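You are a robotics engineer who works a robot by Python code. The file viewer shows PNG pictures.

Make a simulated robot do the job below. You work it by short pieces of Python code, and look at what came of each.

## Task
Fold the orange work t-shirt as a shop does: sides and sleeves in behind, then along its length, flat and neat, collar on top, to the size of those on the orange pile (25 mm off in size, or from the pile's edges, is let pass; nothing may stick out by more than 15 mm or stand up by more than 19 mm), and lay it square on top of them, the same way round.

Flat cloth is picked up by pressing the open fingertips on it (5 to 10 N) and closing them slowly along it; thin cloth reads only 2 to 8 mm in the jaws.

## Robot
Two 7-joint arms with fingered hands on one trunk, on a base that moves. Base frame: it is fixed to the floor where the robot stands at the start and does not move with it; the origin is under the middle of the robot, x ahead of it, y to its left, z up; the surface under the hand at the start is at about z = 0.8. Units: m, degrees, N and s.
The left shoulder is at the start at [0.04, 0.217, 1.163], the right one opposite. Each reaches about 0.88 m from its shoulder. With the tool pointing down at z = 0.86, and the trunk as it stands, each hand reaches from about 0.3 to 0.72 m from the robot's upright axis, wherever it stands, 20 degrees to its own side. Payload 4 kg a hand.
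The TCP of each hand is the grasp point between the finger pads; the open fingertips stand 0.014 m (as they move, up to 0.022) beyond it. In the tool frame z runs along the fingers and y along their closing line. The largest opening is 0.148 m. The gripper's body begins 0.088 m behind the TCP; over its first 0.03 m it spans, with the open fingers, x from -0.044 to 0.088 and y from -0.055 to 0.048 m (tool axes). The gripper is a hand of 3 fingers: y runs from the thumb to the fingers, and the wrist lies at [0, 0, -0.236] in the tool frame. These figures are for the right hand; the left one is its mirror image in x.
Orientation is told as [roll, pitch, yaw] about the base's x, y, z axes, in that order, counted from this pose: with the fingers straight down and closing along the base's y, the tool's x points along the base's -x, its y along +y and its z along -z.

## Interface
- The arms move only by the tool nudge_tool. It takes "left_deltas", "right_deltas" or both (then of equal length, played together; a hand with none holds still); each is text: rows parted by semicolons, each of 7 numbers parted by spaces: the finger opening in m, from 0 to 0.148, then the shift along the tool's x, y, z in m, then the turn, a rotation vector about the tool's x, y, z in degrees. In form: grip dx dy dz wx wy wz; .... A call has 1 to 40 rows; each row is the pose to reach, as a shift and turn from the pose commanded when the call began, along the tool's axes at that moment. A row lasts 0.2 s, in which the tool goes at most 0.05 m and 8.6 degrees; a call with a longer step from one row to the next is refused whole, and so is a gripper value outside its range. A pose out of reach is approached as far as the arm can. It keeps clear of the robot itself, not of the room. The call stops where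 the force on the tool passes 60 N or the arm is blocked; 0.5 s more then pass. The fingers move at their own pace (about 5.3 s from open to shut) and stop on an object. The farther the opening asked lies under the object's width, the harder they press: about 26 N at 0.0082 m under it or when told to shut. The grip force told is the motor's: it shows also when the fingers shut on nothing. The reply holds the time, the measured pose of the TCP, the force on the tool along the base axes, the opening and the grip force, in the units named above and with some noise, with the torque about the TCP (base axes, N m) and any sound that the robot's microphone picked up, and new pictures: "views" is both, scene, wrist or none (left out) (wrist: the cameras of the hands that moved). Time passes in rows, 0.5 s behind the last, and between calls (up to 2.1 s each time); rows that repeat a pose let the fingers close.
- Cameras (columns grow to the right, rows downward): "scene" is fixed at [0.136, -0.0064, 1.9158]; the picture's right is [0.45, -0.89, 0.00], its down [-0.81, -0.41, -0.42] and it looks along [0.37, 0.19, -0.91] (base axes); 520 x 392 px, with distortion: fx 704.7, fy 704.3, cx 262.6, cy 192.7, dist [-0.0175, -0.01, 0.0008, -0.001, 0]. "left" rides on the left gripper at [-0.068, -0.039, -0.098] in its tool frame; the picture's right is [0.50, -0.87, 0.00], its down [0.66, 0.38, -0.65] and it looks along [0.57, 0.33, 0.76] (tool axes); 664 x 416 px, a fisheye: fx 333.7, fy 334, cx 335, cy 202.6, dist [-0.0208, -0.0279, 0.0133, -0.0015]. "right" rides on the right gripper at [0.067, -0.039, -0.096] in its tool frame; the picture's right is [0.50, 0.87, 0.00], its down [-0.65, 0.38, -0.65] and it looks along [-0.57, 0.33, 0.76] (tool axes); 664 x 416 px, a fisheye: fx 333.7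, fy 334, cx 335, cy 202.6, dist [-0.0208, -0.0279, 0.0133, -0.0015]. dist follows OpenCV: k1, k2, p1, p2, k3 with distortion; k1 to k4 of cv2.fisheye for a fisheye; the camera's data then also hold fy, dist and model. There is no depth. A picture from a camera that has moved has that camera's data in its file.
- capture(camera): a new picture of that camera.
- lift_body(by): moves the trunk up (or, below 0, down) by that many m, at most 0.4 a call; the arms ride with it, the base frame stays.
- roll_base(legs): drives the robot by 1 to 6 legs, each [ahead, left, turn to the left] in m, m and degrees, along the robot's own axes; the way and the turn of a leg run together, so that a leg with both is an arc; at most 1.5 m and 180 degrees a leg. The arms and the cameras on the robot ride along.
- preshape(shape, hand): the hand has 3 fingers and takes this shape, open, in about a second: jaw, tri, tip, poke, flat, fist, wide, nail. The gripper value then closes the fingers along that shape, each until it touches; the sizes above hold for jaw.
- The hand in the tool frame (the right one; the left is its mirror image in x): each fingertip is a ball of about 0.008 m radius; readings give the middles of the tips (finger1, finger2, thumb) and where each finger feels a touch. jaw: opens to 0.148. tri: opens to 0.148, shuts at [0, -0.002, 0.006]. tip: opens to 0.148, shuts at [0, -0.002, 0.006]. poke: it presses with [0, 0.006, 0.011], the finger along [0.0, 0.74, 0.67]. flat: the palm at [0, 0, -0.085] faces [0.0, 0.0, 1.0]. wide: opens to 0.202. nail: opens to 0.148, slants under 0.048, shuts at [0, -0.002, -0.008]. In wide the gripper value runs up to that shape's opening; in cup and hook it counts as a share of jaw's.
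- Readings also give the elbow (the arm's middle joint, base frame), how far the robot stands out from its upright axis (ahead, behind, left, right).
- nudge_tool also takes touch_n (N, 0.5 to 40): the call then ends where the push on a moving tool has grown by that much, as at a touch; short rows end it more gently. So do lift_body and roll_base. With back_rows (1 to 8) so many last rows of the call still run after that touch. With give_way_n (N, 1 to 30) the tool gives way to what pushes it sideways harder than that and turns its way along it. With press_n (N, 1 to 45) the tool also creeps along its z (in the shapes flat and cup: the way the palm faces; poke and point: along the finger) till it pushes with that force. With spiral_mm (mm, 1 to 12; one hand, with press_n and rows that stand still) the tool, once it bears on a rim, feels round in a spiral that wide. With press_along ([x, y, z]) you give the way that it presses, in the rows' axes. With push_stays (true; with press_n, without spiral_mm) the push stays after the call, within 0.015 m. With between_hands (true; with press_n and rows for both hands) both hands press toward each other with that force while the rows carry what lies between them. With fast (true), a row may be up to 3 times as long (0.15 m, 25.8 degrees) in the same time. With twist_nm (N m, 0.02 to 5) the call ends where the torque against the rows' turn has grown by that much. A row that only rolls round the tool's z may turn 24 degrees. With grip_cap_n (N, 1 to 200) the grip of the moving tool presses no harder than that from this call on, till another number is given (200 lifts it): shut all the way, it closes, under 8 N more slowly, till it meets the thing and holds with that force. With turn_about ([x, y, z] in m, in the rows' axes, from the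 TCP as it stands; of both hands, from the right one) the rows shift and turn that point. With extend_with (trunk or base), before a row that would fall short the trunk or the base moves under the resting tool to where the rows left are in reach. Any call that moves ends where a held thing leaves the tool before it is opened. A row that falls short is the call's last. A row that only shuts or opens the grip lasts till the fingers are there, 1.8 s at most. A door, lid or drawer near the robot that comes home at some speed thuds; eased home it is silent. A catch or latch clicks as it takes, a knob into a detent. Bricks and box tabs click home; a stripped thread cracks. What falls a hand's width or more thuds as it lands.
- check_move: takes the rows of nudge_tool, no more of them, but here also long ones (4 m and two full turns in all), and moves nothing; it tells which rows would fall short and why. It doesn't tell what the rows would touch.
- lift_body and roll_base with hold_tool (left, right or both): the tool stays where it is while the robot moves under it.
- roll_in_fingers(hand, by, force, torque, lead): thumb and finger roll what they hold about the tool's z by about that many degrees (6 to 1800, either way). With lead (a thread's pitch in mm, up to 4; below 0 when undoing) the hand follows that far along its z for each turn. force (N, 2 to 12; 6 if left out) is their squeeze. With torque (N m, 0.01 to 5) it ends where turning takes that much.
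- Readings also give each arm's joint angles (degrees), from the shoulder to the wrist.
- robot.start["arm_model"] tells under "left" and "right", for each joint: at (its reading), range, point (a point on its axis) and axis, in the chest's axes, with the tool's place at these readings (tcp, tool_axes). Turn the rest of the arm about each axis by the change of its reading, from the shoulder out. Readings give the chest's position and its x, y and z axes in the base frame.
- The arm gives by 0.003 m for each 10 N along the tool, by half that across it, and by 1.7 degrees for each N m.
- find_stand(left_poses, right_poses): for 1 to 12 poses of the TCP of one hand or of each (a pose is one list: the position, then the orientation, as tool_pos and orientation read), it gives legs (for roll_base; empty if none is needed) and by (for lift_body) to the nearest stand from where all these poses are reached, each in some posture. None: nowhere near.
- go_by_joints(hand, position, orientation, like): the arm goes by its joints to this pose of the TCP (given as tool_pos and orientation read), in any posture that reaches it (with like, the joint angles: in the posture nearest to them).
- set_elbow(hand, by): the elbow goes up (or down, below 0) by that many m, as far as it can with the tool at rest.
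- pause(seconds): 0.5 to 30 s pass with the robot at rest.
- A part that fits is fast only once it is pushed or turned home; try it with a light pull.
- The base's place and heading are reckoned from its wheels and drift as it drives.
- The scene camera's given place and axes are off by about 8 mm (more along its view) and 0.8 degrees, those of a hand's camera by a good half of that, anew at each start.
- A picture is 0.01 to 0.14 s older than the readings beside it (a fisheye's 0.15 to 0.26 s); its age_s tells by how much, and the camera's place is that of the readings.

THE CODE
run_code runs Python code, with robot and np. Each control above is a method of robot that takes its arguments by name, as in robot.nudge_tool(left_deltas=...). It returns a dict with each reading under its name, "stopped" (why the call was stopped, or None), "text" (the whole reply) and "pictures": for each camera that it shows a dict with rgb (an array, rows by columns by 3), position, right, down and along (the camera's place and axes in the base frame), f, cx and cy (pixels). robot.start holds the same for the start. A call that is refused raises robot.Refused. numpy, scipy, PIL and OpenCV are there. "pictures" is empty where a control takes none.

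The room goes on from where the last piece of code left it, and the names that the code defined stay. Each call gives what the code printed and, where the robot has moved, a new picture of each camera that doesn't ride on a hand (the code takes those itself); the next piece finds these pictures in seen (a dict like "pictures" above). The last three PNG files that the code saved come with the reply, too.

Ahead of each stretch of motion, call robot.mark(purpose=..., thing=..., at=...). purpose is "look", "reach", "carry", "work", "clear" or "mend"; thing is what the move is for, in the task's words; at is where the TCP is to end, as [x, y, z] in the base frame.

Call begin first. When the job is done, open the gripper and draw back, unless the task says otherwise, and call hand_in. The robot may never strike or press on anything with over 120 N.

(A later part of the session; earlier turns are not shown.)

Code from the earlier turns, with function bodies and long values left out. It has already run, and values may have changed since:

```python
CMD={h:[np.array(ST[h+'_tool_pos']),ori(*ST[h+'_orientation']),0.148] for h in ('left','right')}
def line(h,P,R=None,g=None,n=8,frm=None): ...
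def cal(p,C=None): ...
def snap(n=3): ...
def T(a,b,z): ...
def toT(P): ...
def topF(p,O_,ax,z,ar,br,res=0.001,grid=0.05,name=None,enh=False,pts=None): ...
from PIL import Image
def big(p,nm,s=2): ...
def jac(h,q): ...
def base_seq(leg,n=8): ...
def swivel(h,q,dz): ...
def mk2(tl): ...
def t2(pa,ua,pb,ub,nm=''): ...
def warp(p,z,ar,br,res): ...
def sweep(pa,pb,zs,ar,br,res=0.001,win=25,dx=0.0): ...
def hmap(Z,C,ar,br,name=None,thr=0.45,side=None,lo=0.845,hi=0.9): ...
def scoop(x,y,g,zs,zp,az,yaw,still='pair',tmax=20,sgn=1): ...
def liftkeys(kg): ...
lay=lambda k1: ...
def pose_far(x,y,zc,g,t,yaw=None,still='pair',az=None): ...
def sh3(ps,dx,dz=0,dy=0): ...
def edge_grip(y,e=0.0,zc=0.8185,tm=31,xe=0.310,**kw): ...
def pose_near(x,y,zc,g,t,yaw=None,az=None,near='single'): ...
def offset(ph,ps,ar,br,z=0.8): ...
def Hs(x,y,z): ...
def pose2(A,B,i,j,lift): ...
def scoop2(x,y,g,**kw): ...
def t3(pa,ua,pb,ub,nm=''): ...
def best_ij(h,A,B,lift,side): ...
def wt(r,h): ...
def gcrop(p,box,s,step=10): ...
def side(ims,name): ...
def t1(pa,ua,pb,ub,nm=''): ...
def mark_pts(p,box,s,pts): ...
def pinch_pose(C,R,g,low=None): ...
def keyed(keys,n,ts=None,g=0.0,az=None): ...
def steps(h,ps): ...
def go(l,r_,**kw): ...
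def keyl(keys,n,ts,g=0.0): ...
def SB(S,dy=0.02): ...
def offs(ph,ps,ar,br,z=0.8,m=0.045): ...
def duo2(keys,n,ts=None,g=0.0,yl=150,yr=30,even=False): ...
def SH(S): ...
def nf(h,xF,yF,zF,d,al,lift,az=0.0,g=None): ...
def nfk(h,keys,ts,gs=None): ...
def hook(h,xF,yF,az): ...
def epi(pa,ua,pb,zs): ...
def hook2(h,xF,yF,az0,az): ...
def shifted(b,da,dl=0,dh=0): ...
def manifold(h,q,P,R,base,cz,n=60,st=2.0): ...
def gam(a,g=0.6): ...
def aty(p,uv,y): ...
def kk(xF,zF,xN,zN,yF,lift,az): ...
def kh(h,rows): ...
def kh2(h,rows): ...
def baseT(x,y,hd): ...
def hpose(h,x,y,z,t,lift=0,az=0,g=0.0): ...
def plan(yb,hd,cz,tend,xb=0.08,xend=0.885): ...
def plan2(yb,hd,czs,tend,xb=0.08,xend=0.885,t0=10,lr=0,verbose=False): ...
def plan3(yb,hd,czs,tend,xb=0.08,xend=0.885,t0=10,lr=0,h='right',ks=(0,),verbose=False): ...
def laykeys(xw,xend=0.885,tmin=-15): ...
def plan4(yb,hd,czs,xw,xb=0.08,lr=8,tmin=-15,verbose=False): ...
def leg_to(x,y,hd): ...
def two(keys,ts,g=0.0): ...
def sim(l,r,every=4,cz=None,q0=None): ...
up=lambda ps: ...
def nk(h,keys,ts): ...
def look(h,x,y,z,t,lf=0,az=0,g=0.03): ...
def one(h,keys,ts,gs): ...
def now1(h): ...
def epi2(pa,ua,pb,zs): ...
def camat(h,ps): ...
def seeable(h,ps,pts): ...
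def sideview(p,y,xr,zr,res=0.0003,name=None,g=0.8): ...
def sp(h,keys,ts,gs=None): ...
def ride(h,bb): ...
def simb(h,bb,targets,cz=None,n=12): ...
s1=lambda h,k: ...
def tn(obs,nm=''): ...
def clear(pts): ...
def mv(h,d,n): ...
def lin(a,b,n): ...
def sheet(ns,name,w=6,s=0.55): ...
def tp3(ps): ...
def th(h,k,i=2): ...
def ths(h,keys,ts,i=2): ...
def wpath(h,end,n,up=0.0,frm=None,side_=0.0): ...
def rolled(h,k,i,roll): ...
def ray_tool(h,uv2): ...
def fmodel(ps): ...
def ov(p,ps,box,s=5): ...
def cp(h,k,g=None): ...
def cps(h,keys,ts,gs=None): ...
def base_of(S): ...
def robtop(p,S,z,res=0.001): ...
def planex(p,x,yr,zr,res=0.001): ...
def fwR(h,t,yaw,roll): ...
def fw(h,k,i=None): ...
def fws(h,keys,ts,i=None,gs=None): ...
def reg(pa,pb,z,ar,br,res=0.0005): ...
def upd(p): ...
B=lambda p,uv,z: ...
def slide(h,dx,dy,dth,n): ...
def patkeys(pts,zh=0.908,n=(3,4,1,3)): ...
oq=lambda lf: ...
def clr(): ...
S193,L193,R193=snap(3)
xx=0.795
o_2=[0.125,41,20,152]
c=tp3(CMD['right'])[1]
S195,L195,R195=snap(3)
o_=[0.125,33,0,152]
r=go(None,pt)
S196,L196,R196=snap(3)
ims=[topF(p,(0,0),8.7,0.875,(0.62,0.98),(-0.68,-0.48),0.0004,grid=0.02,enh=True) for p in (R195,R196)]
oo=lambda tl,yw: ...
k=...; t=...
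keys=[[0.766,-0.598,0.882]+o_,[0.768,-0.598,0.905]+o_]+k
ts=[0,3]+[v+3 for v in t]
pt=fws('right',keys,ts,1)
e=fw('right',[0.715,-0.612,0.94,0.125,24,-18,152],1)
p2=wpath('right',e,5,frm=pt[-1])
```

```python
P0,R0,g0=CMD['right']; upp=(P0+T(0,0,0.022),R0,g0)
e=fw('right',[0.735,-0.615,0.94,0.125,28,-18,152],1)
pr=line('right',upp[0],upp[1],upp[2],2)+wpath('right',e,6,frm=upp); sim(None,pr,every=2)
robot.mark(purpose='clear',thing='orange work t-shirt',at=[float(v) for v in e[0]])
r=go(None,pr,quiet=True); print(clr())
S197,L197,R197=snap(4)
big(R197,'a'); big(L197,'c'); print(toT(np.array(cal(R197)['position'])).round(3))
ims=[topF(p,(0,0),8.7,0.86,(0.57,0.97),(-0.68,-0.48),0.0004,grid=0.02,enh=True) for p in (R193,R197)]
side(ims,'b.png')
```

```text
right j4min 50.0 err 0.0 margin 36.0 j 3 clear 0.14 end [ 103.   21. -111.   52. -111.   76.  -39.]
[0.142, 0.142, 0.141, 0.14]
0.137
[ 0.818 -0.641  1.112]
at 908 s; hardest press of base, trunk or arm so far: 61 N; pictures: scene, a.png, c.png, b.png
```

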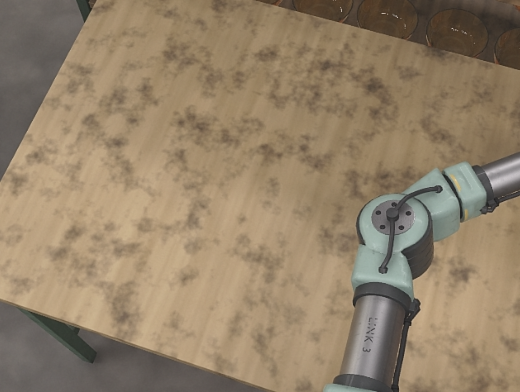

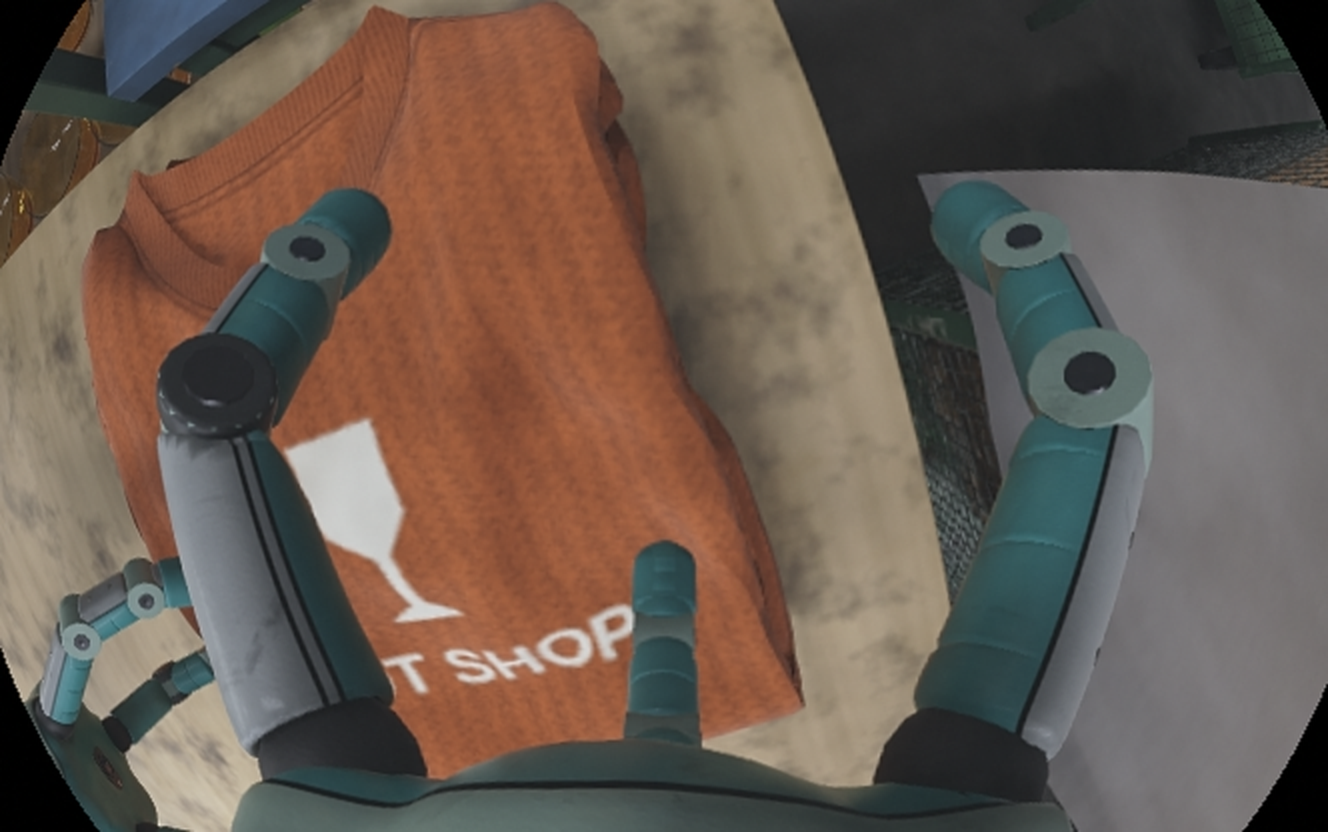

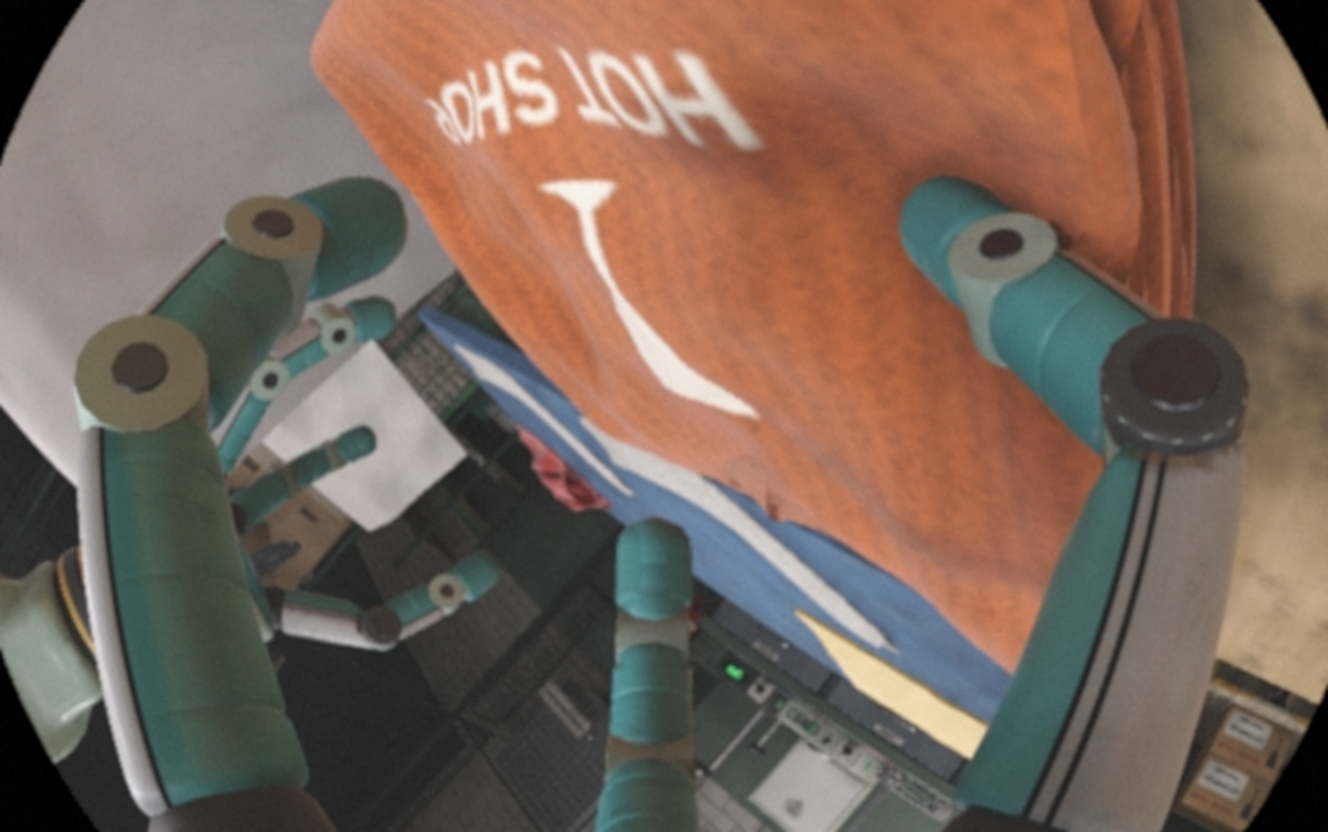

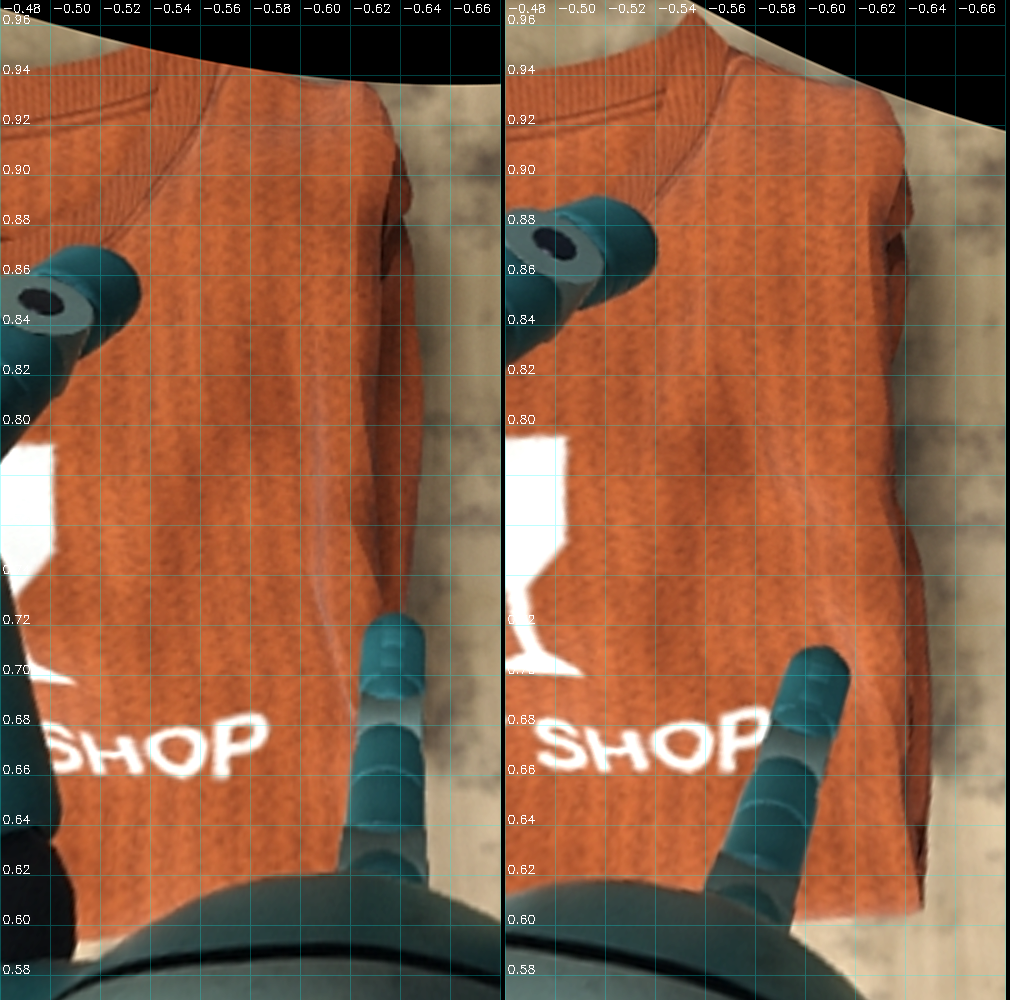

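```python
P0,R0,g0=CMD['left']; upp=(P0+T(0,0,0.035),R0,g0)
mid=th('left',[0.69,-0.30,0.90,0.10,0,-48,4]); e=th('left',[0.665,-0.225,0.83,0.10,0,-48,2])
pl=ths('left',[[0.71,-0.393,0.875,0.10,0,-48,6],[0.71,-0.39,0.91,0.10,0,-48,6],[0.695,-0.31,0.905,0.10,0,-48,4],[0.675,-0.245,0.865,0.10,0,-48,3],[0.665,-0.225,0.83,0.10,0,-48,2]],[0,3,7,11,14])
print(seeable('left',e,[(0.6,-0.36,0.88),(0.75,-0.36,0.88),(0.92,-0.36,0.88),(0.6,-0.64,0.88),(0.92,-0.64,0.88)]))
eR=fw('right',[0.735,-0.49,0.955,0.14,30,-4,152],1); pr=[tuple(CMD['right'])]*4+wpath('right',eR,10)
print(seeable('right',eR,[(0.6,-0.36,0.88),(0.75,-0.36,0.88),(0.92,-0.36,0.88),(0.6,-0.64,0.88),(0.92,-0.64,0.88)]))
sim(pl,pr)
robot.mark(purpose='look',thing='orange work t-shirt',at=[float(v) for v in eR[0]])
r=go(pl,pr)
S198,L198,R198=snap(5)
big(R198,'a'); big(L198,'b'); print(toT(np.array(cal(R198)['position'])).round(3),toT(np.array(cal(L198)['position'])).round(3))
topF(R198,(0,0),8.7,0.875,(0.56,0.99),(-0.69,-0.30),0.0004,grid=0.02,enh=True,name='c.png');
```

```text
([[155.0, 73.0], [299.0, 238.0], [386.0, 326.0], [135.0, 93.0], [269.0, 238.0]], [0.602, -0.169, 0.906], 'lowest tip', np.float64(0.822))
([[211.0, 375.0], [179.0, 238.0], [168.0, 41.0], [482.0, 362.0], [496.0, 28.0]], [0.822, -0.495, 1.133], 'lowest tip', np.float64(0.947))
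left j4min 63.0 err 0.0 margin 40.0 j 2 clear 0.56 end [ 68.  40. -69.  80. -90.  71. 106.]
right j4min 52.0 err 0.0 margin 35.0 j 2 clear 0.14 end [ 104.   12. -108.   55. -111.   74.  -40.]
[0.14, 0.143, 0.165, 0.193]
t 912.5 stopped None
left [0.6962, -0.1536, 0.8729] [48.1, -0.3, -169.4] F [-1.8, -0.3, -0.7] gap 0.0988 gf 0.1 q [67.8, 40.8, -69.1, 81.0, -90.0, 71.4, 106.1]
   tips [[-0.0486, 0.0277, 0.006], [0.0495, 0.029, 0.0058], [0.0, -0.0581, 0.005]] elbow [0.413, 0.151, 1.029]
right [0.8643, -0.365, 0.9989] [-15.1, 26.1, 153.2] F [-0.8, -2.3, 1.5] gap 0.1392 gf 0.0 q [105.1, 12.3, -108.3, 56.2, -110.8, 74.5, -38.7]
   tips [[0.0669, 0.0381, 0.0063], [-0.0662, 0.0386, 0.006], [0.0003, -0.0786, 0.0048]] elbow [0.519, -0.546, 1.215]
base [0.1182, -0.2942, 2.4] chest [0.1212, -0.2949, 1.1293]
   left joints allow a turn about the tool's z of [270.0, -60.0]
   right joints allow a turn about the tool's z of [220.0, -130.0]
   hardest press of base, trunk or arm so far 61 N
   stops so far 1
[ 0.823 -0.495  1.133] [ 0.6   -0.166  0.902]
at 913 s; hardest press of base, trunk or arm so far: 61 N; pictures: scene, a.png, b.png, c.png
```

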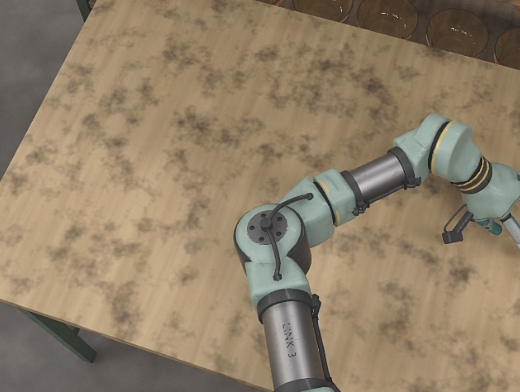

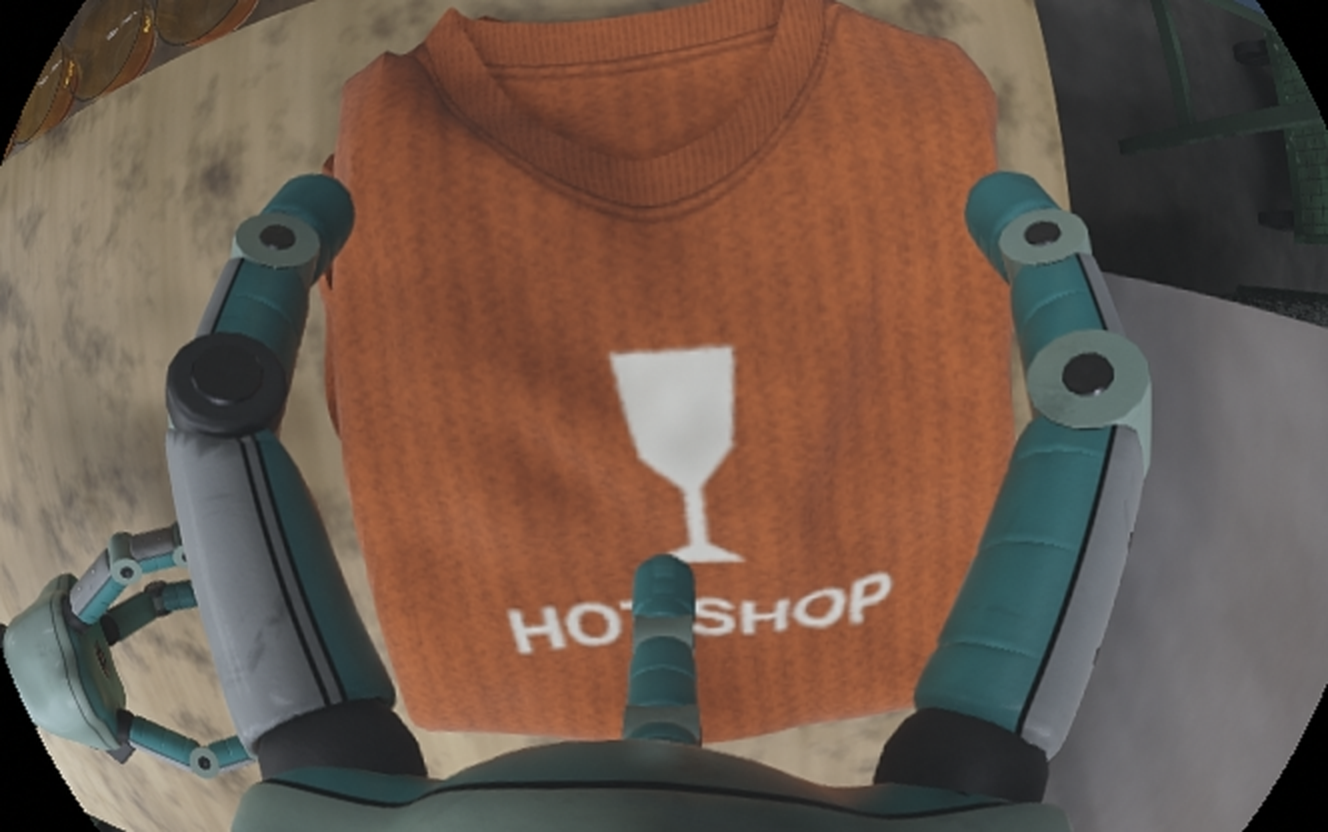

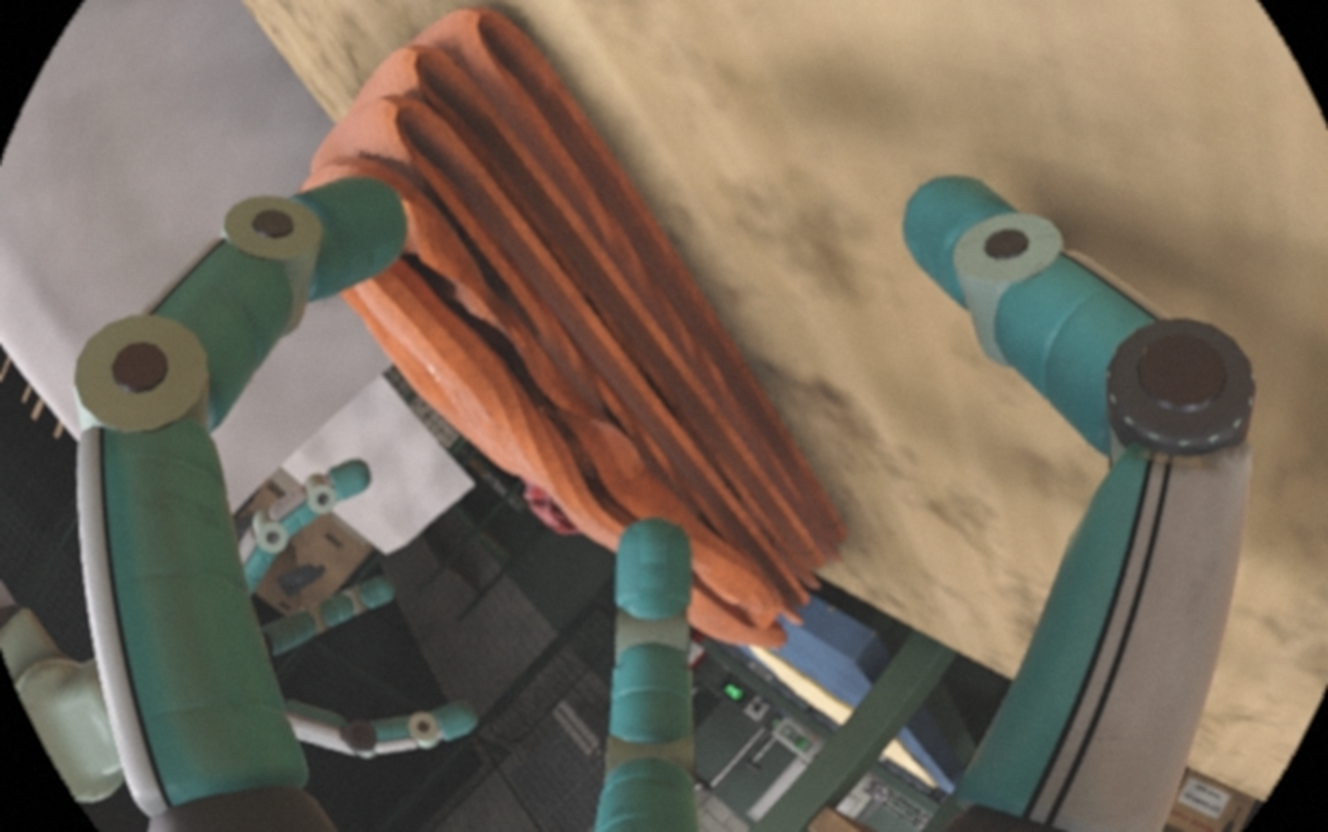

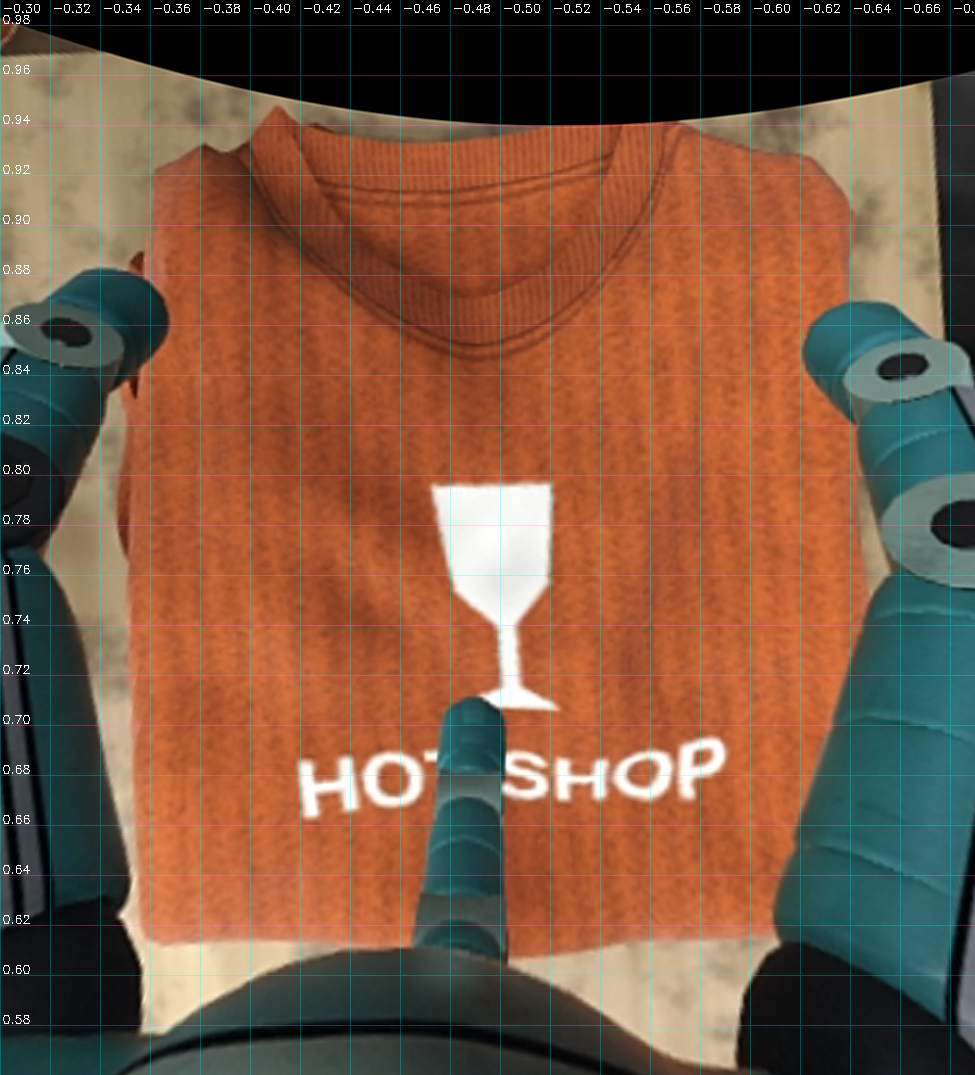

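```python
a=sideview(L198,-0.36,(0.56,0.97),(0.79,0.92),0.0003); b=sideview(L198,-0.60,(0.56,1.0),(0.85,0.93),0.00032)
W=max(a.shape[1],b.shape[1]); Image.fromarray(np.vstack([np.pad(i,((0,4),(0,W-i.shape[1]),(0,0))) for i in (a,b)])).save('a.png')
ar=(0.59,0.96); br=(-0.66,-0.34)
Z,C=sweep(R197,R198,np.arange(0.852,0.915,0.001),ar,br,win=21)
hmap(Z,C,None,None,'b.png',thr=0.45,side=topF(R198,(0,0),8.7,0.88,ar,br,0.0005,grid=0.02),lo=0.855,hi=0.905);
m=C>0.55; print(np.percentile(Z[m],[5,25,50,75,95,99]).round(4))
```

```text
[0.86  0.868 0.88  0.887 0.896 0.912]
at 913 s; hardest press of base, trunk or arm so far: 61 N; pictures: a.png, b.png
```

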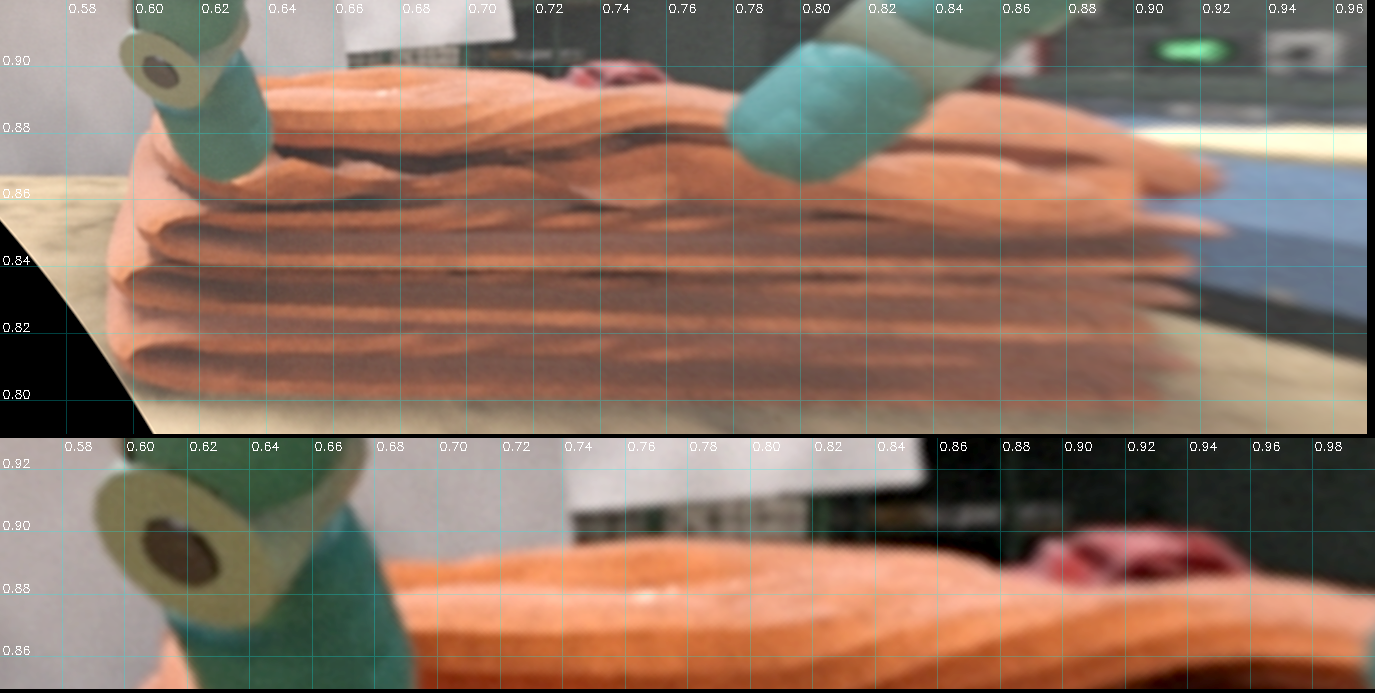

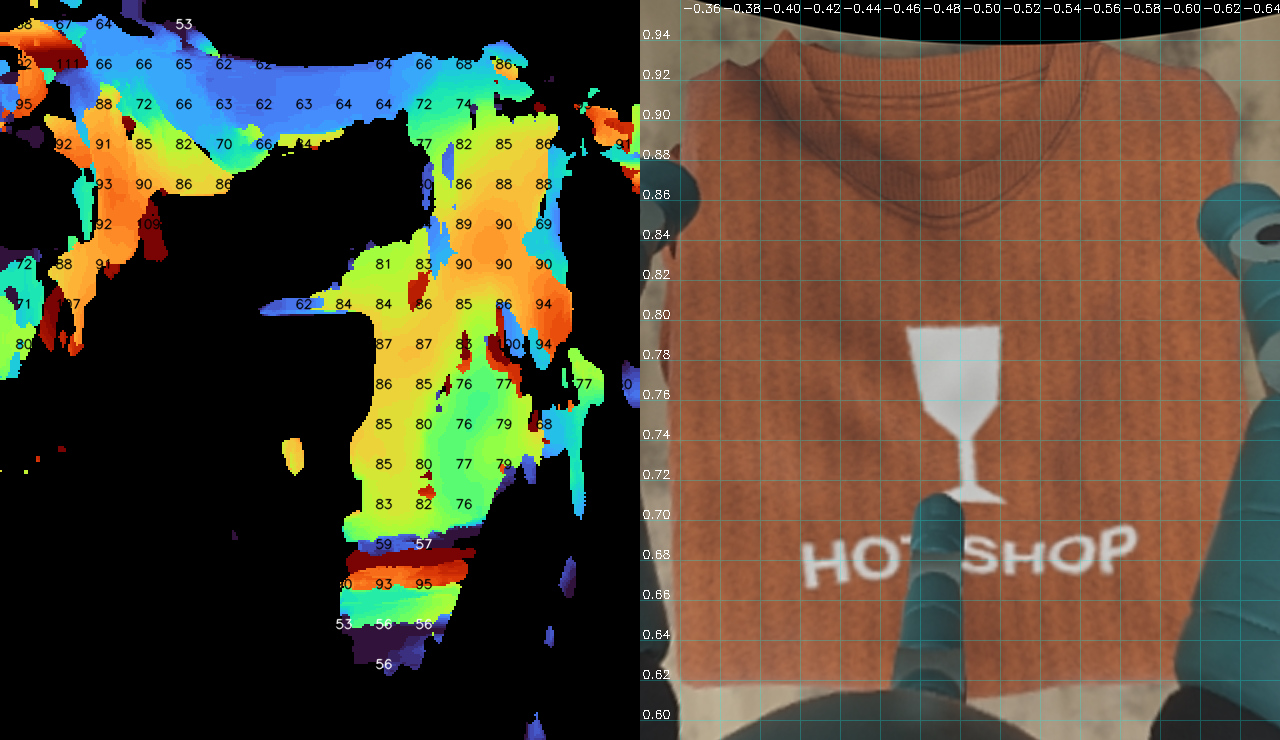

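```python
oo=lambda tl,yw:[0.125,tl,yw,152]
k,t=patkeys([(0.755,-0.617,0.870,oo(31,-2)),(0.795,-0.612,0.870,oo(39,0)),(0.835,-0.608,0.870,oo(47,2))],zh=0.906,n=(2,3,3,2))
keys=[[0.735,-0.49,0.955,0.14,30,-4,152],[0.748,-0.585,0.93,0.13,31,-3,152]]+k; ts=[0,5]+[v+6 for v in t]
pt=fws('right',keys,ts,1); sim(None,pt,every=3); print(len(pt),steps('right',pt))
pt+=fws('right',[keys[-1],[0.838,-0.608,0.915]+oo(48,2)],[0,2],1)
robot.mark(purpose='work',thing='orange work t-shirt',at=[float(v) for v in pt[-1][0]])
r=go(None,pt)
S199,L199,R199=snap(5)
big(R199,'a')
ims=[sideview(p,-0.60,(0.60,1.0),(0.86,0.92),0.0003) for p in (L198,L199)]
Image.fromarray(np.vstack(ims)).save('b.png')
topF(R199,(0,0),8.7,0.865,(0.70,0.99),(-0.69,-0.45),0.0004,grid=0.02,enh=True,name='c.png');
```

```text
right j4min 40.0 err 0.0 margin 37.0 j 2 clear 0.133 end [  92.   19. -100.   41. -109.   46.  -52.]
[0.182, 0.15, 0.135, 0.133, 0.133, 0.133, 0.142, 0.143, 0.142, 0.151, 0.152, 0.152]
36 (np.float64(0.0234), np.float64(4.12))
t 920.7 stopped None
left [0.6963, -0.1539, 0.8729] [48.1, -0.3, -169.4] F [-2.1, -0.1, -1.1] gap 0.0988 gf 0.1 q [67.8, 40.8, -69.1, 81.1, -90.0, 71.4, 106.1]
   tips [[-0.0486, 0.0277, 0.006], [0.0495, 0.029, 0.0058], [0.0, -0.0581, 0.005]] elbow [0.413, 0.151, 1.029]
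right [0.9626, -0.4641, 0.9711] [-27.5, 40.7, 152.3] F [-1.9, -2.1, 1.1] gap 0.1254 gf 0.0 q [93.5, 19.6, -100.1, 43.1, -110.2, 47.1, -51.5]
   tips [[0.0612, 0.0352, 0.0065], [-0.061, 0.0339, 0.0057], [0.0003, -0.0691, 0.0061]] elbow [0.522, -0.59, 1.147]
base [0.1182, -0.2942, 2.4] chest [0.1213, -0.2952, 1.1293]
   right joints allow a turn about the tool's z of [240.0, -120.0]
   hardest press of base, trunk or arm so far 61 N
   stops so far 1
at 921 s; hardest press of base, trunk or arm so far: 61 N; pictures: scene, a.png, b.png, c.png
```

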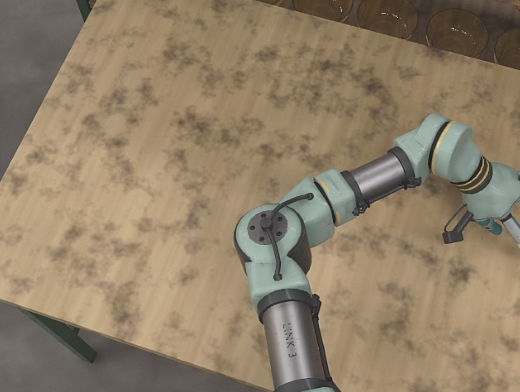

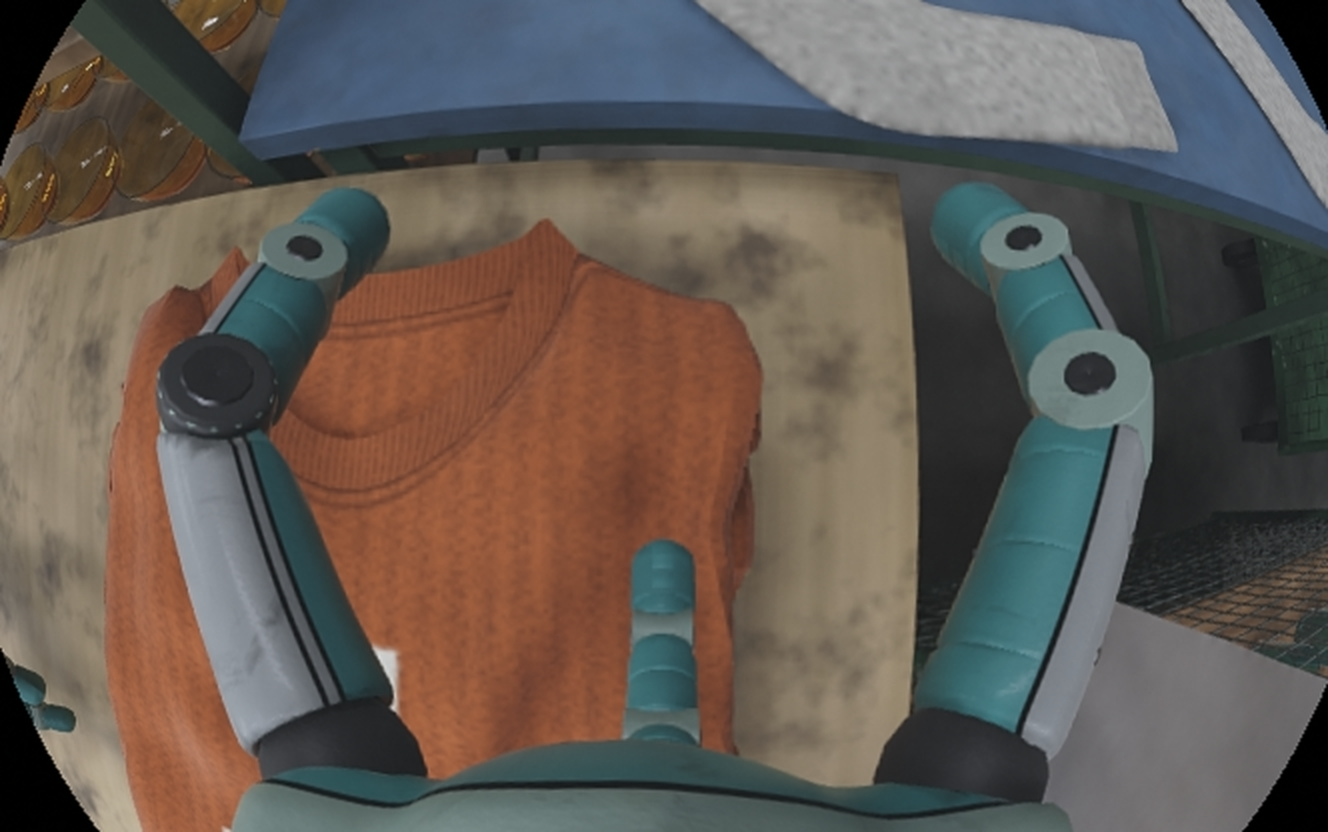

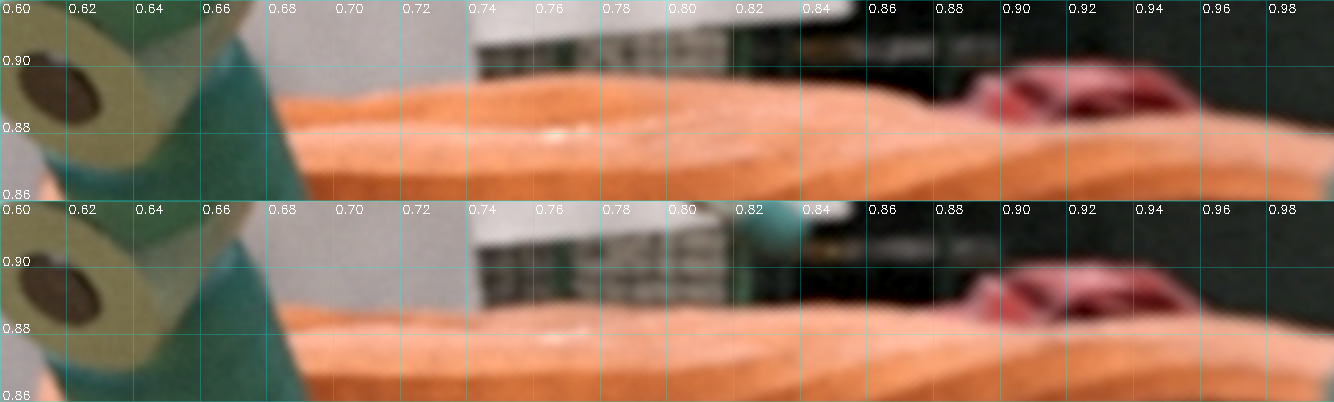

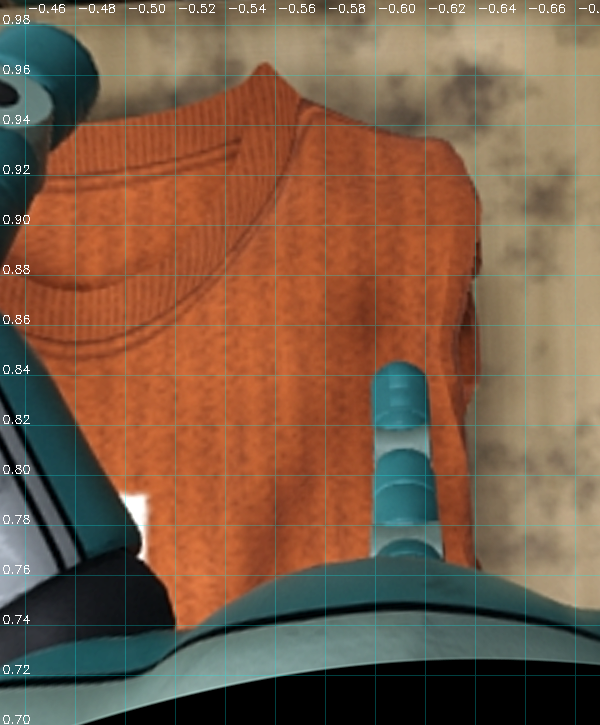

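```python
k,t=patkeys([(0.875,-0.603,0.869,oo(57,3))],zh=0.906,n=(3,3,2,3))
keys=[[0.838,-0.608,0.915]+oo(48,2)]+k; ts=[0]+t
pa=fws('right',keys,ts,1); sim(None,pa,every=3)
for o1,o2 in (([0.10,19,-4,152],[0.075,6,-4,152]),([0.10,17,-8,152],[0.075,3,-10,152])):
    k,t=patkeys([(0.70,-0.62,0.871,o1),(0.645,-0.62,0.870,o2)],zh=0.906,n=(3,3,2,3))
    keys2=[keys[-1],[0.79,-0.605,0.915]+oo(39,0)]+k; ts2=[0,6]+[v+9 for v in t]
    pb=fws('right',keys2,ts2,1); sim(None,pa+pb,every=3); print(len(pb),steps('right',pa+pb),tp3(pb[-4]).round(3).tolist())
```

```text
right j4min 35.0 err 0.0 margin 33.0 j 4 clear 0.152 end [  88.   17.  -97.   38. -113.   34.  -48.]
[0.152, 0.158, 0.162, 0.159]
right j4min 35.0 err 0.0 margin 33.0 j 4 clear 0.104 end [ 101.   27. -113.   62. -101.   89.  -59.]
[0.152, 0.158, 0.162, 0.159, 0.149, 0.14, 0.131, 0.117, 0.115, 0.115, 0.116, 0.105, 0.104, 0.104]
31 (np.float64(0.0308), np.float64(6.26)) [[0.712, -0.662, 0.877], [0.645, -0.62, 0.87], [0.715, -0.583, 0.877]]
right j4min 35.0 err 0.0 margin 33.0 j 3 clear 0.116 end [ 101.   25. -114.   56. -100.   93.  -58.]
[0.152, 0.158, 0.162, 0.159, 0.148, 0.139, 0.135, 0.128, 0.126, 0.126, 0.127, 0.117, 0.116, 0.116]
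31 (np.float64(0.0311), np.float64(6.81)) [[0.707, -0.669, 0.874], [0.645, -0.62, 0.87], [0.718, -0.59, 0.874]]
at 921 s; hardest press of base, trunk or arm so far: 61 N; pictures: none, as the robot has not moved
```

```python
o1,o2=[0.10,17,-8,152],[0.075,3,-10,152]
k,t=patkeys([(0.70,-0.618,0.871,o1),(0.645,-0.616,0.870,o2)],zh=0.906,n=(3,3,2,3))
keys2=[keys[-1],[0.79,-0.605,0.915]+oo(39,0)]+k; ts2=[0,6]+[v+9 for v in t]
pb=fws('right',keys2,ts2,1)
robot.mark(purpose='work',thing='orange work t-shirt',at=[float(v) for v in pb[-1][0]])
r=go(None,pa,quiet=True)
r=go(None,pb); print(clr())
S200,L200,R200=snap(5)
big(R200,'a')
ims=[sideview(p,-0.60,(0.56,1.0),(0.86,0.92),0.0003) for p in (L199,L200)]
Image.fromarray(np.vstack(ims)).save('b.png')
topF(R200,(0,0),8.7,0.865,(0.55,0.80),(-0.69,-0.32),0.0004,grid=0.02,enh=True,name='c.png'); print(toT(np.array(cal(R200)['position'])).round(3))
```

```text
t 932.0 stopped None
left [0.6963, -0.1541, 0.8729] [48.1, -0.3, -169.4] F [-1.9, 0.4, -0.8] gap 0.0988 gf 0.0 q [67.8, 40.8, -69.1, 81.0, -89.9, 71.4, 106.1]
   tips [[-0.0486, 0.0277, 0.006], [0.0495, 0.029, 0.0058], [0.0, -0.0581, 0.005]] elbow [0.414, 0.151, 1.029]
right [0.7759, -0.511, 0.9085] [-1.5, 2.7, 150.8] F [-0.2, 0.3, 0.5] gap 0.075 gf 0.1 q [101.4, 25.6, -113.5, 58.0, -100.5, 92.3, -56.9]
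   tips [[0.0389, 0.0213, 0.0072], [-0.0403, 0.0232, 0.0061], [0.0008, -0.0462, 0.0062]] elbow [0.506, -0.629, 1.186]
base [0.1182, -0.2942, 2.4] chest [0.1212, -0.2955, 1.1293]
   right joints allow a turn about the tool's z of [230.0, -110.0]
   hardest press of base, trunk or arm so far 61 N
   stops so far 1
0.115
[ 0.77  -0.638  1.017]
at 932 s; hardest press of base, trunk or arm so far: 61 N; pictures: scene, a.png, b.png, c.png
```

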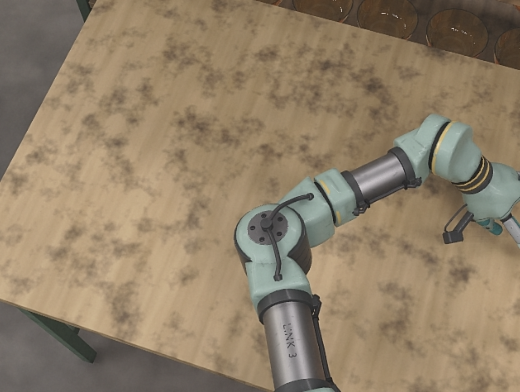

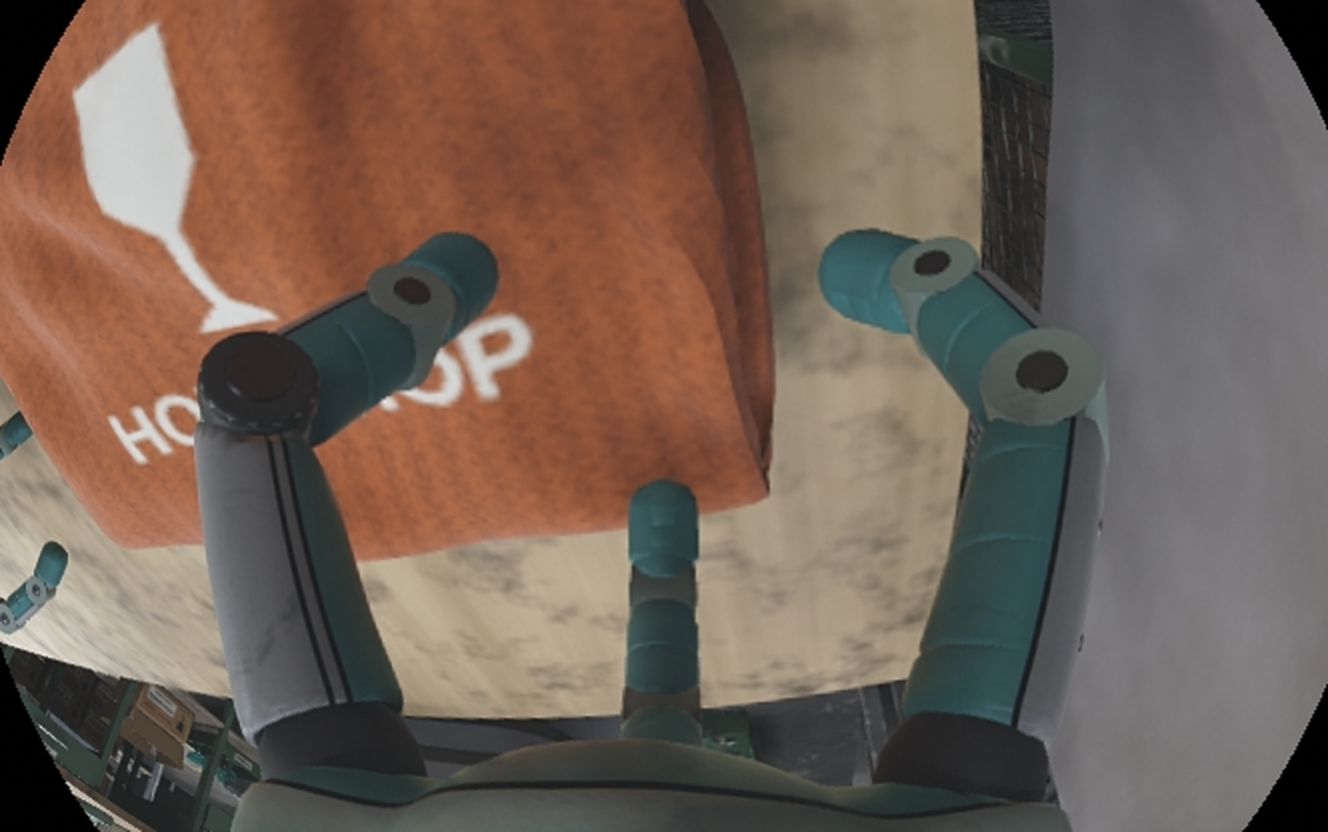

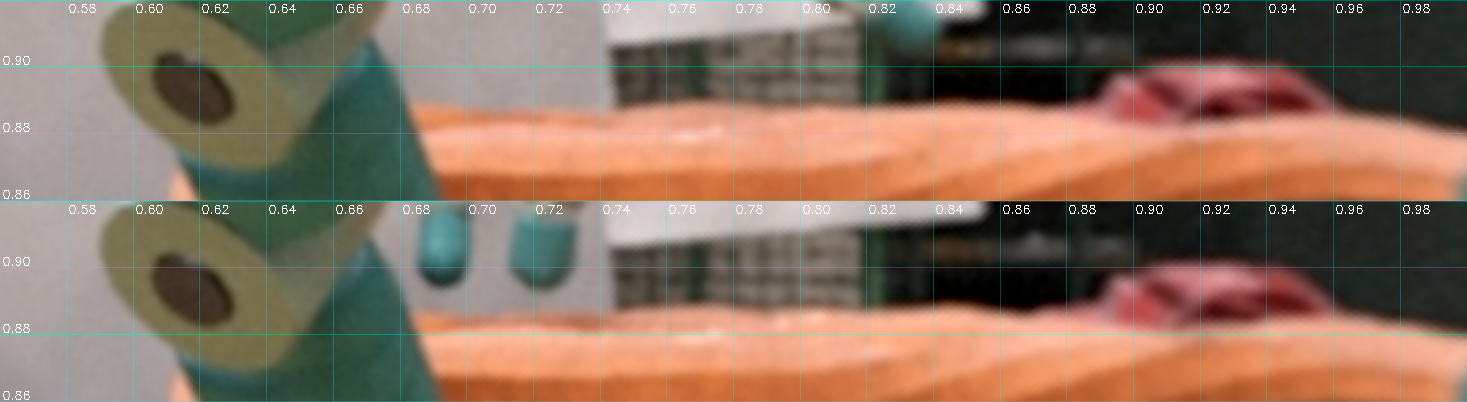

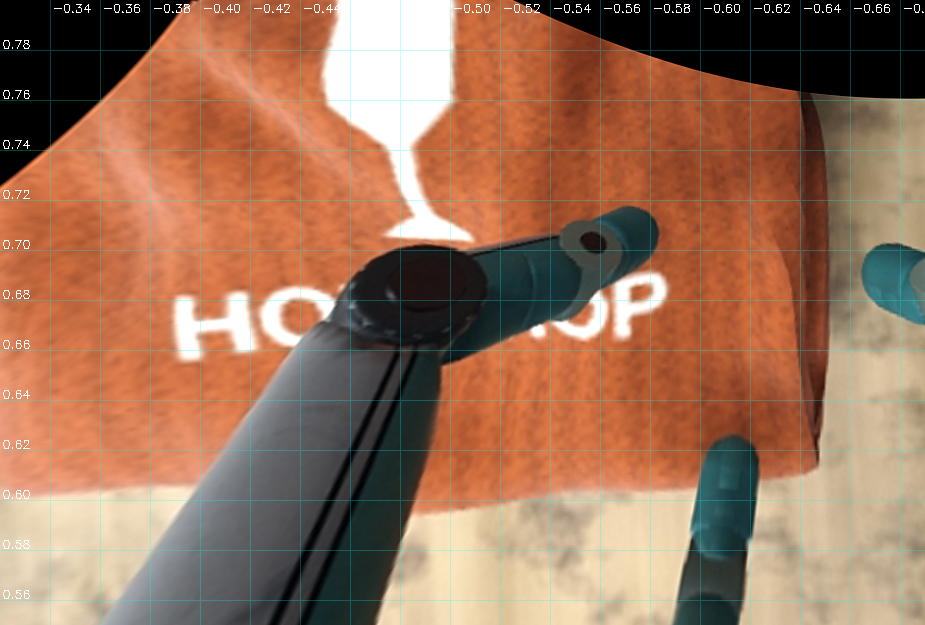

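```python
P0,R0,g0=CMD['right']; upp=(P0+T(0,0.01,0.02),R0,g0)
e=fw('right',[0.735,-0.385,0.945,0.125,30,18,152],1)
pr=line('right',upp[0],upp[1],upp[2],2)+wpath('right',e,12,frm=upp); sim(None,pr,every=2); print(steps('right',pr)); print(seeable('right',e,[(0.6,-0.35,0.86),(0.75,-0.35,0.86),(0.92,-0.35,0.86)]))
robot.mark(purpose='reach',thing='orange work t-shirt',at=[float(v) for v in e[0]])
r=go(None,pr)
S201,L201,R201=snap(5)
big(R201,'a'); print(toT(np.array(cal(R201)['position'])).round(3))
topF(R201,(0,0),8.7,0.862,(0.57,0.97),(-0.50,-0.30),0.0004,grid=0.02,enh=True,name='b.png');
```

```text
right j4min 52.0 err 0.0 margin 26.0 j 2 clear 0.12 end [ 101.    3. -103.   52. -106.   71.  -55.]
[0.12, 0.127, 0.141, 0.162, 0.189, 0.217, 0.242]
(np.float64(0.0286), np.float64(4.01))
([[251.0, 353.0], [296.0, 210.0], [366.0, 14.0]], [0.812, -0.359, 1.119], 'lowest tip', np.float64(0.937))
t 936.0 stopped None
left [0.6963, -0.1536, 0.8729] [48.1, -0.3, -169.4] F [-2.3, 0.2, -0.6] gap 0.0988 gf 0.1 q [67.8, 40.8, -69.1, 81.1, -90.0, 71.4, 106.1]
   tips [[-0.0486, 0.0277, 0.006], [0.0495, 0.029, 0.0058], [0.0, -0.0581, 0.005]] elbow [0.414, 0.151, 1.029]
right [0.8344, -0.2408, 0.9856] [-15.3, 26.1, 175.1] F [-0.7, -0.9, 0.0] gap 0.1249 gf 0.0 q [101.7, 4.1, -102.8, 53.8, -106.4, 70.5, -53.8]
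   tips [[0.0605, 0.0352, 0.006], [-0.0608, 0.0349, 0.0054], [0.0009, -0.0709, 0.0065]] elbow [0.524, -0.492, 1.198]
base [0.1182, -0.2942, 2.4] chest [0.1211, -0.2945, 1.1293]
   right joints allow a turn about the tool's z of [250.0, -110.0]
   hardest press of base, trunk or arm so far 61 N
   stops so far 1
[ 0.812 -0.359  1.12 ]
at 936 s; hardest press of base, trunk or arm so far: 61 N; pictures: scene, a.png, b.png
```

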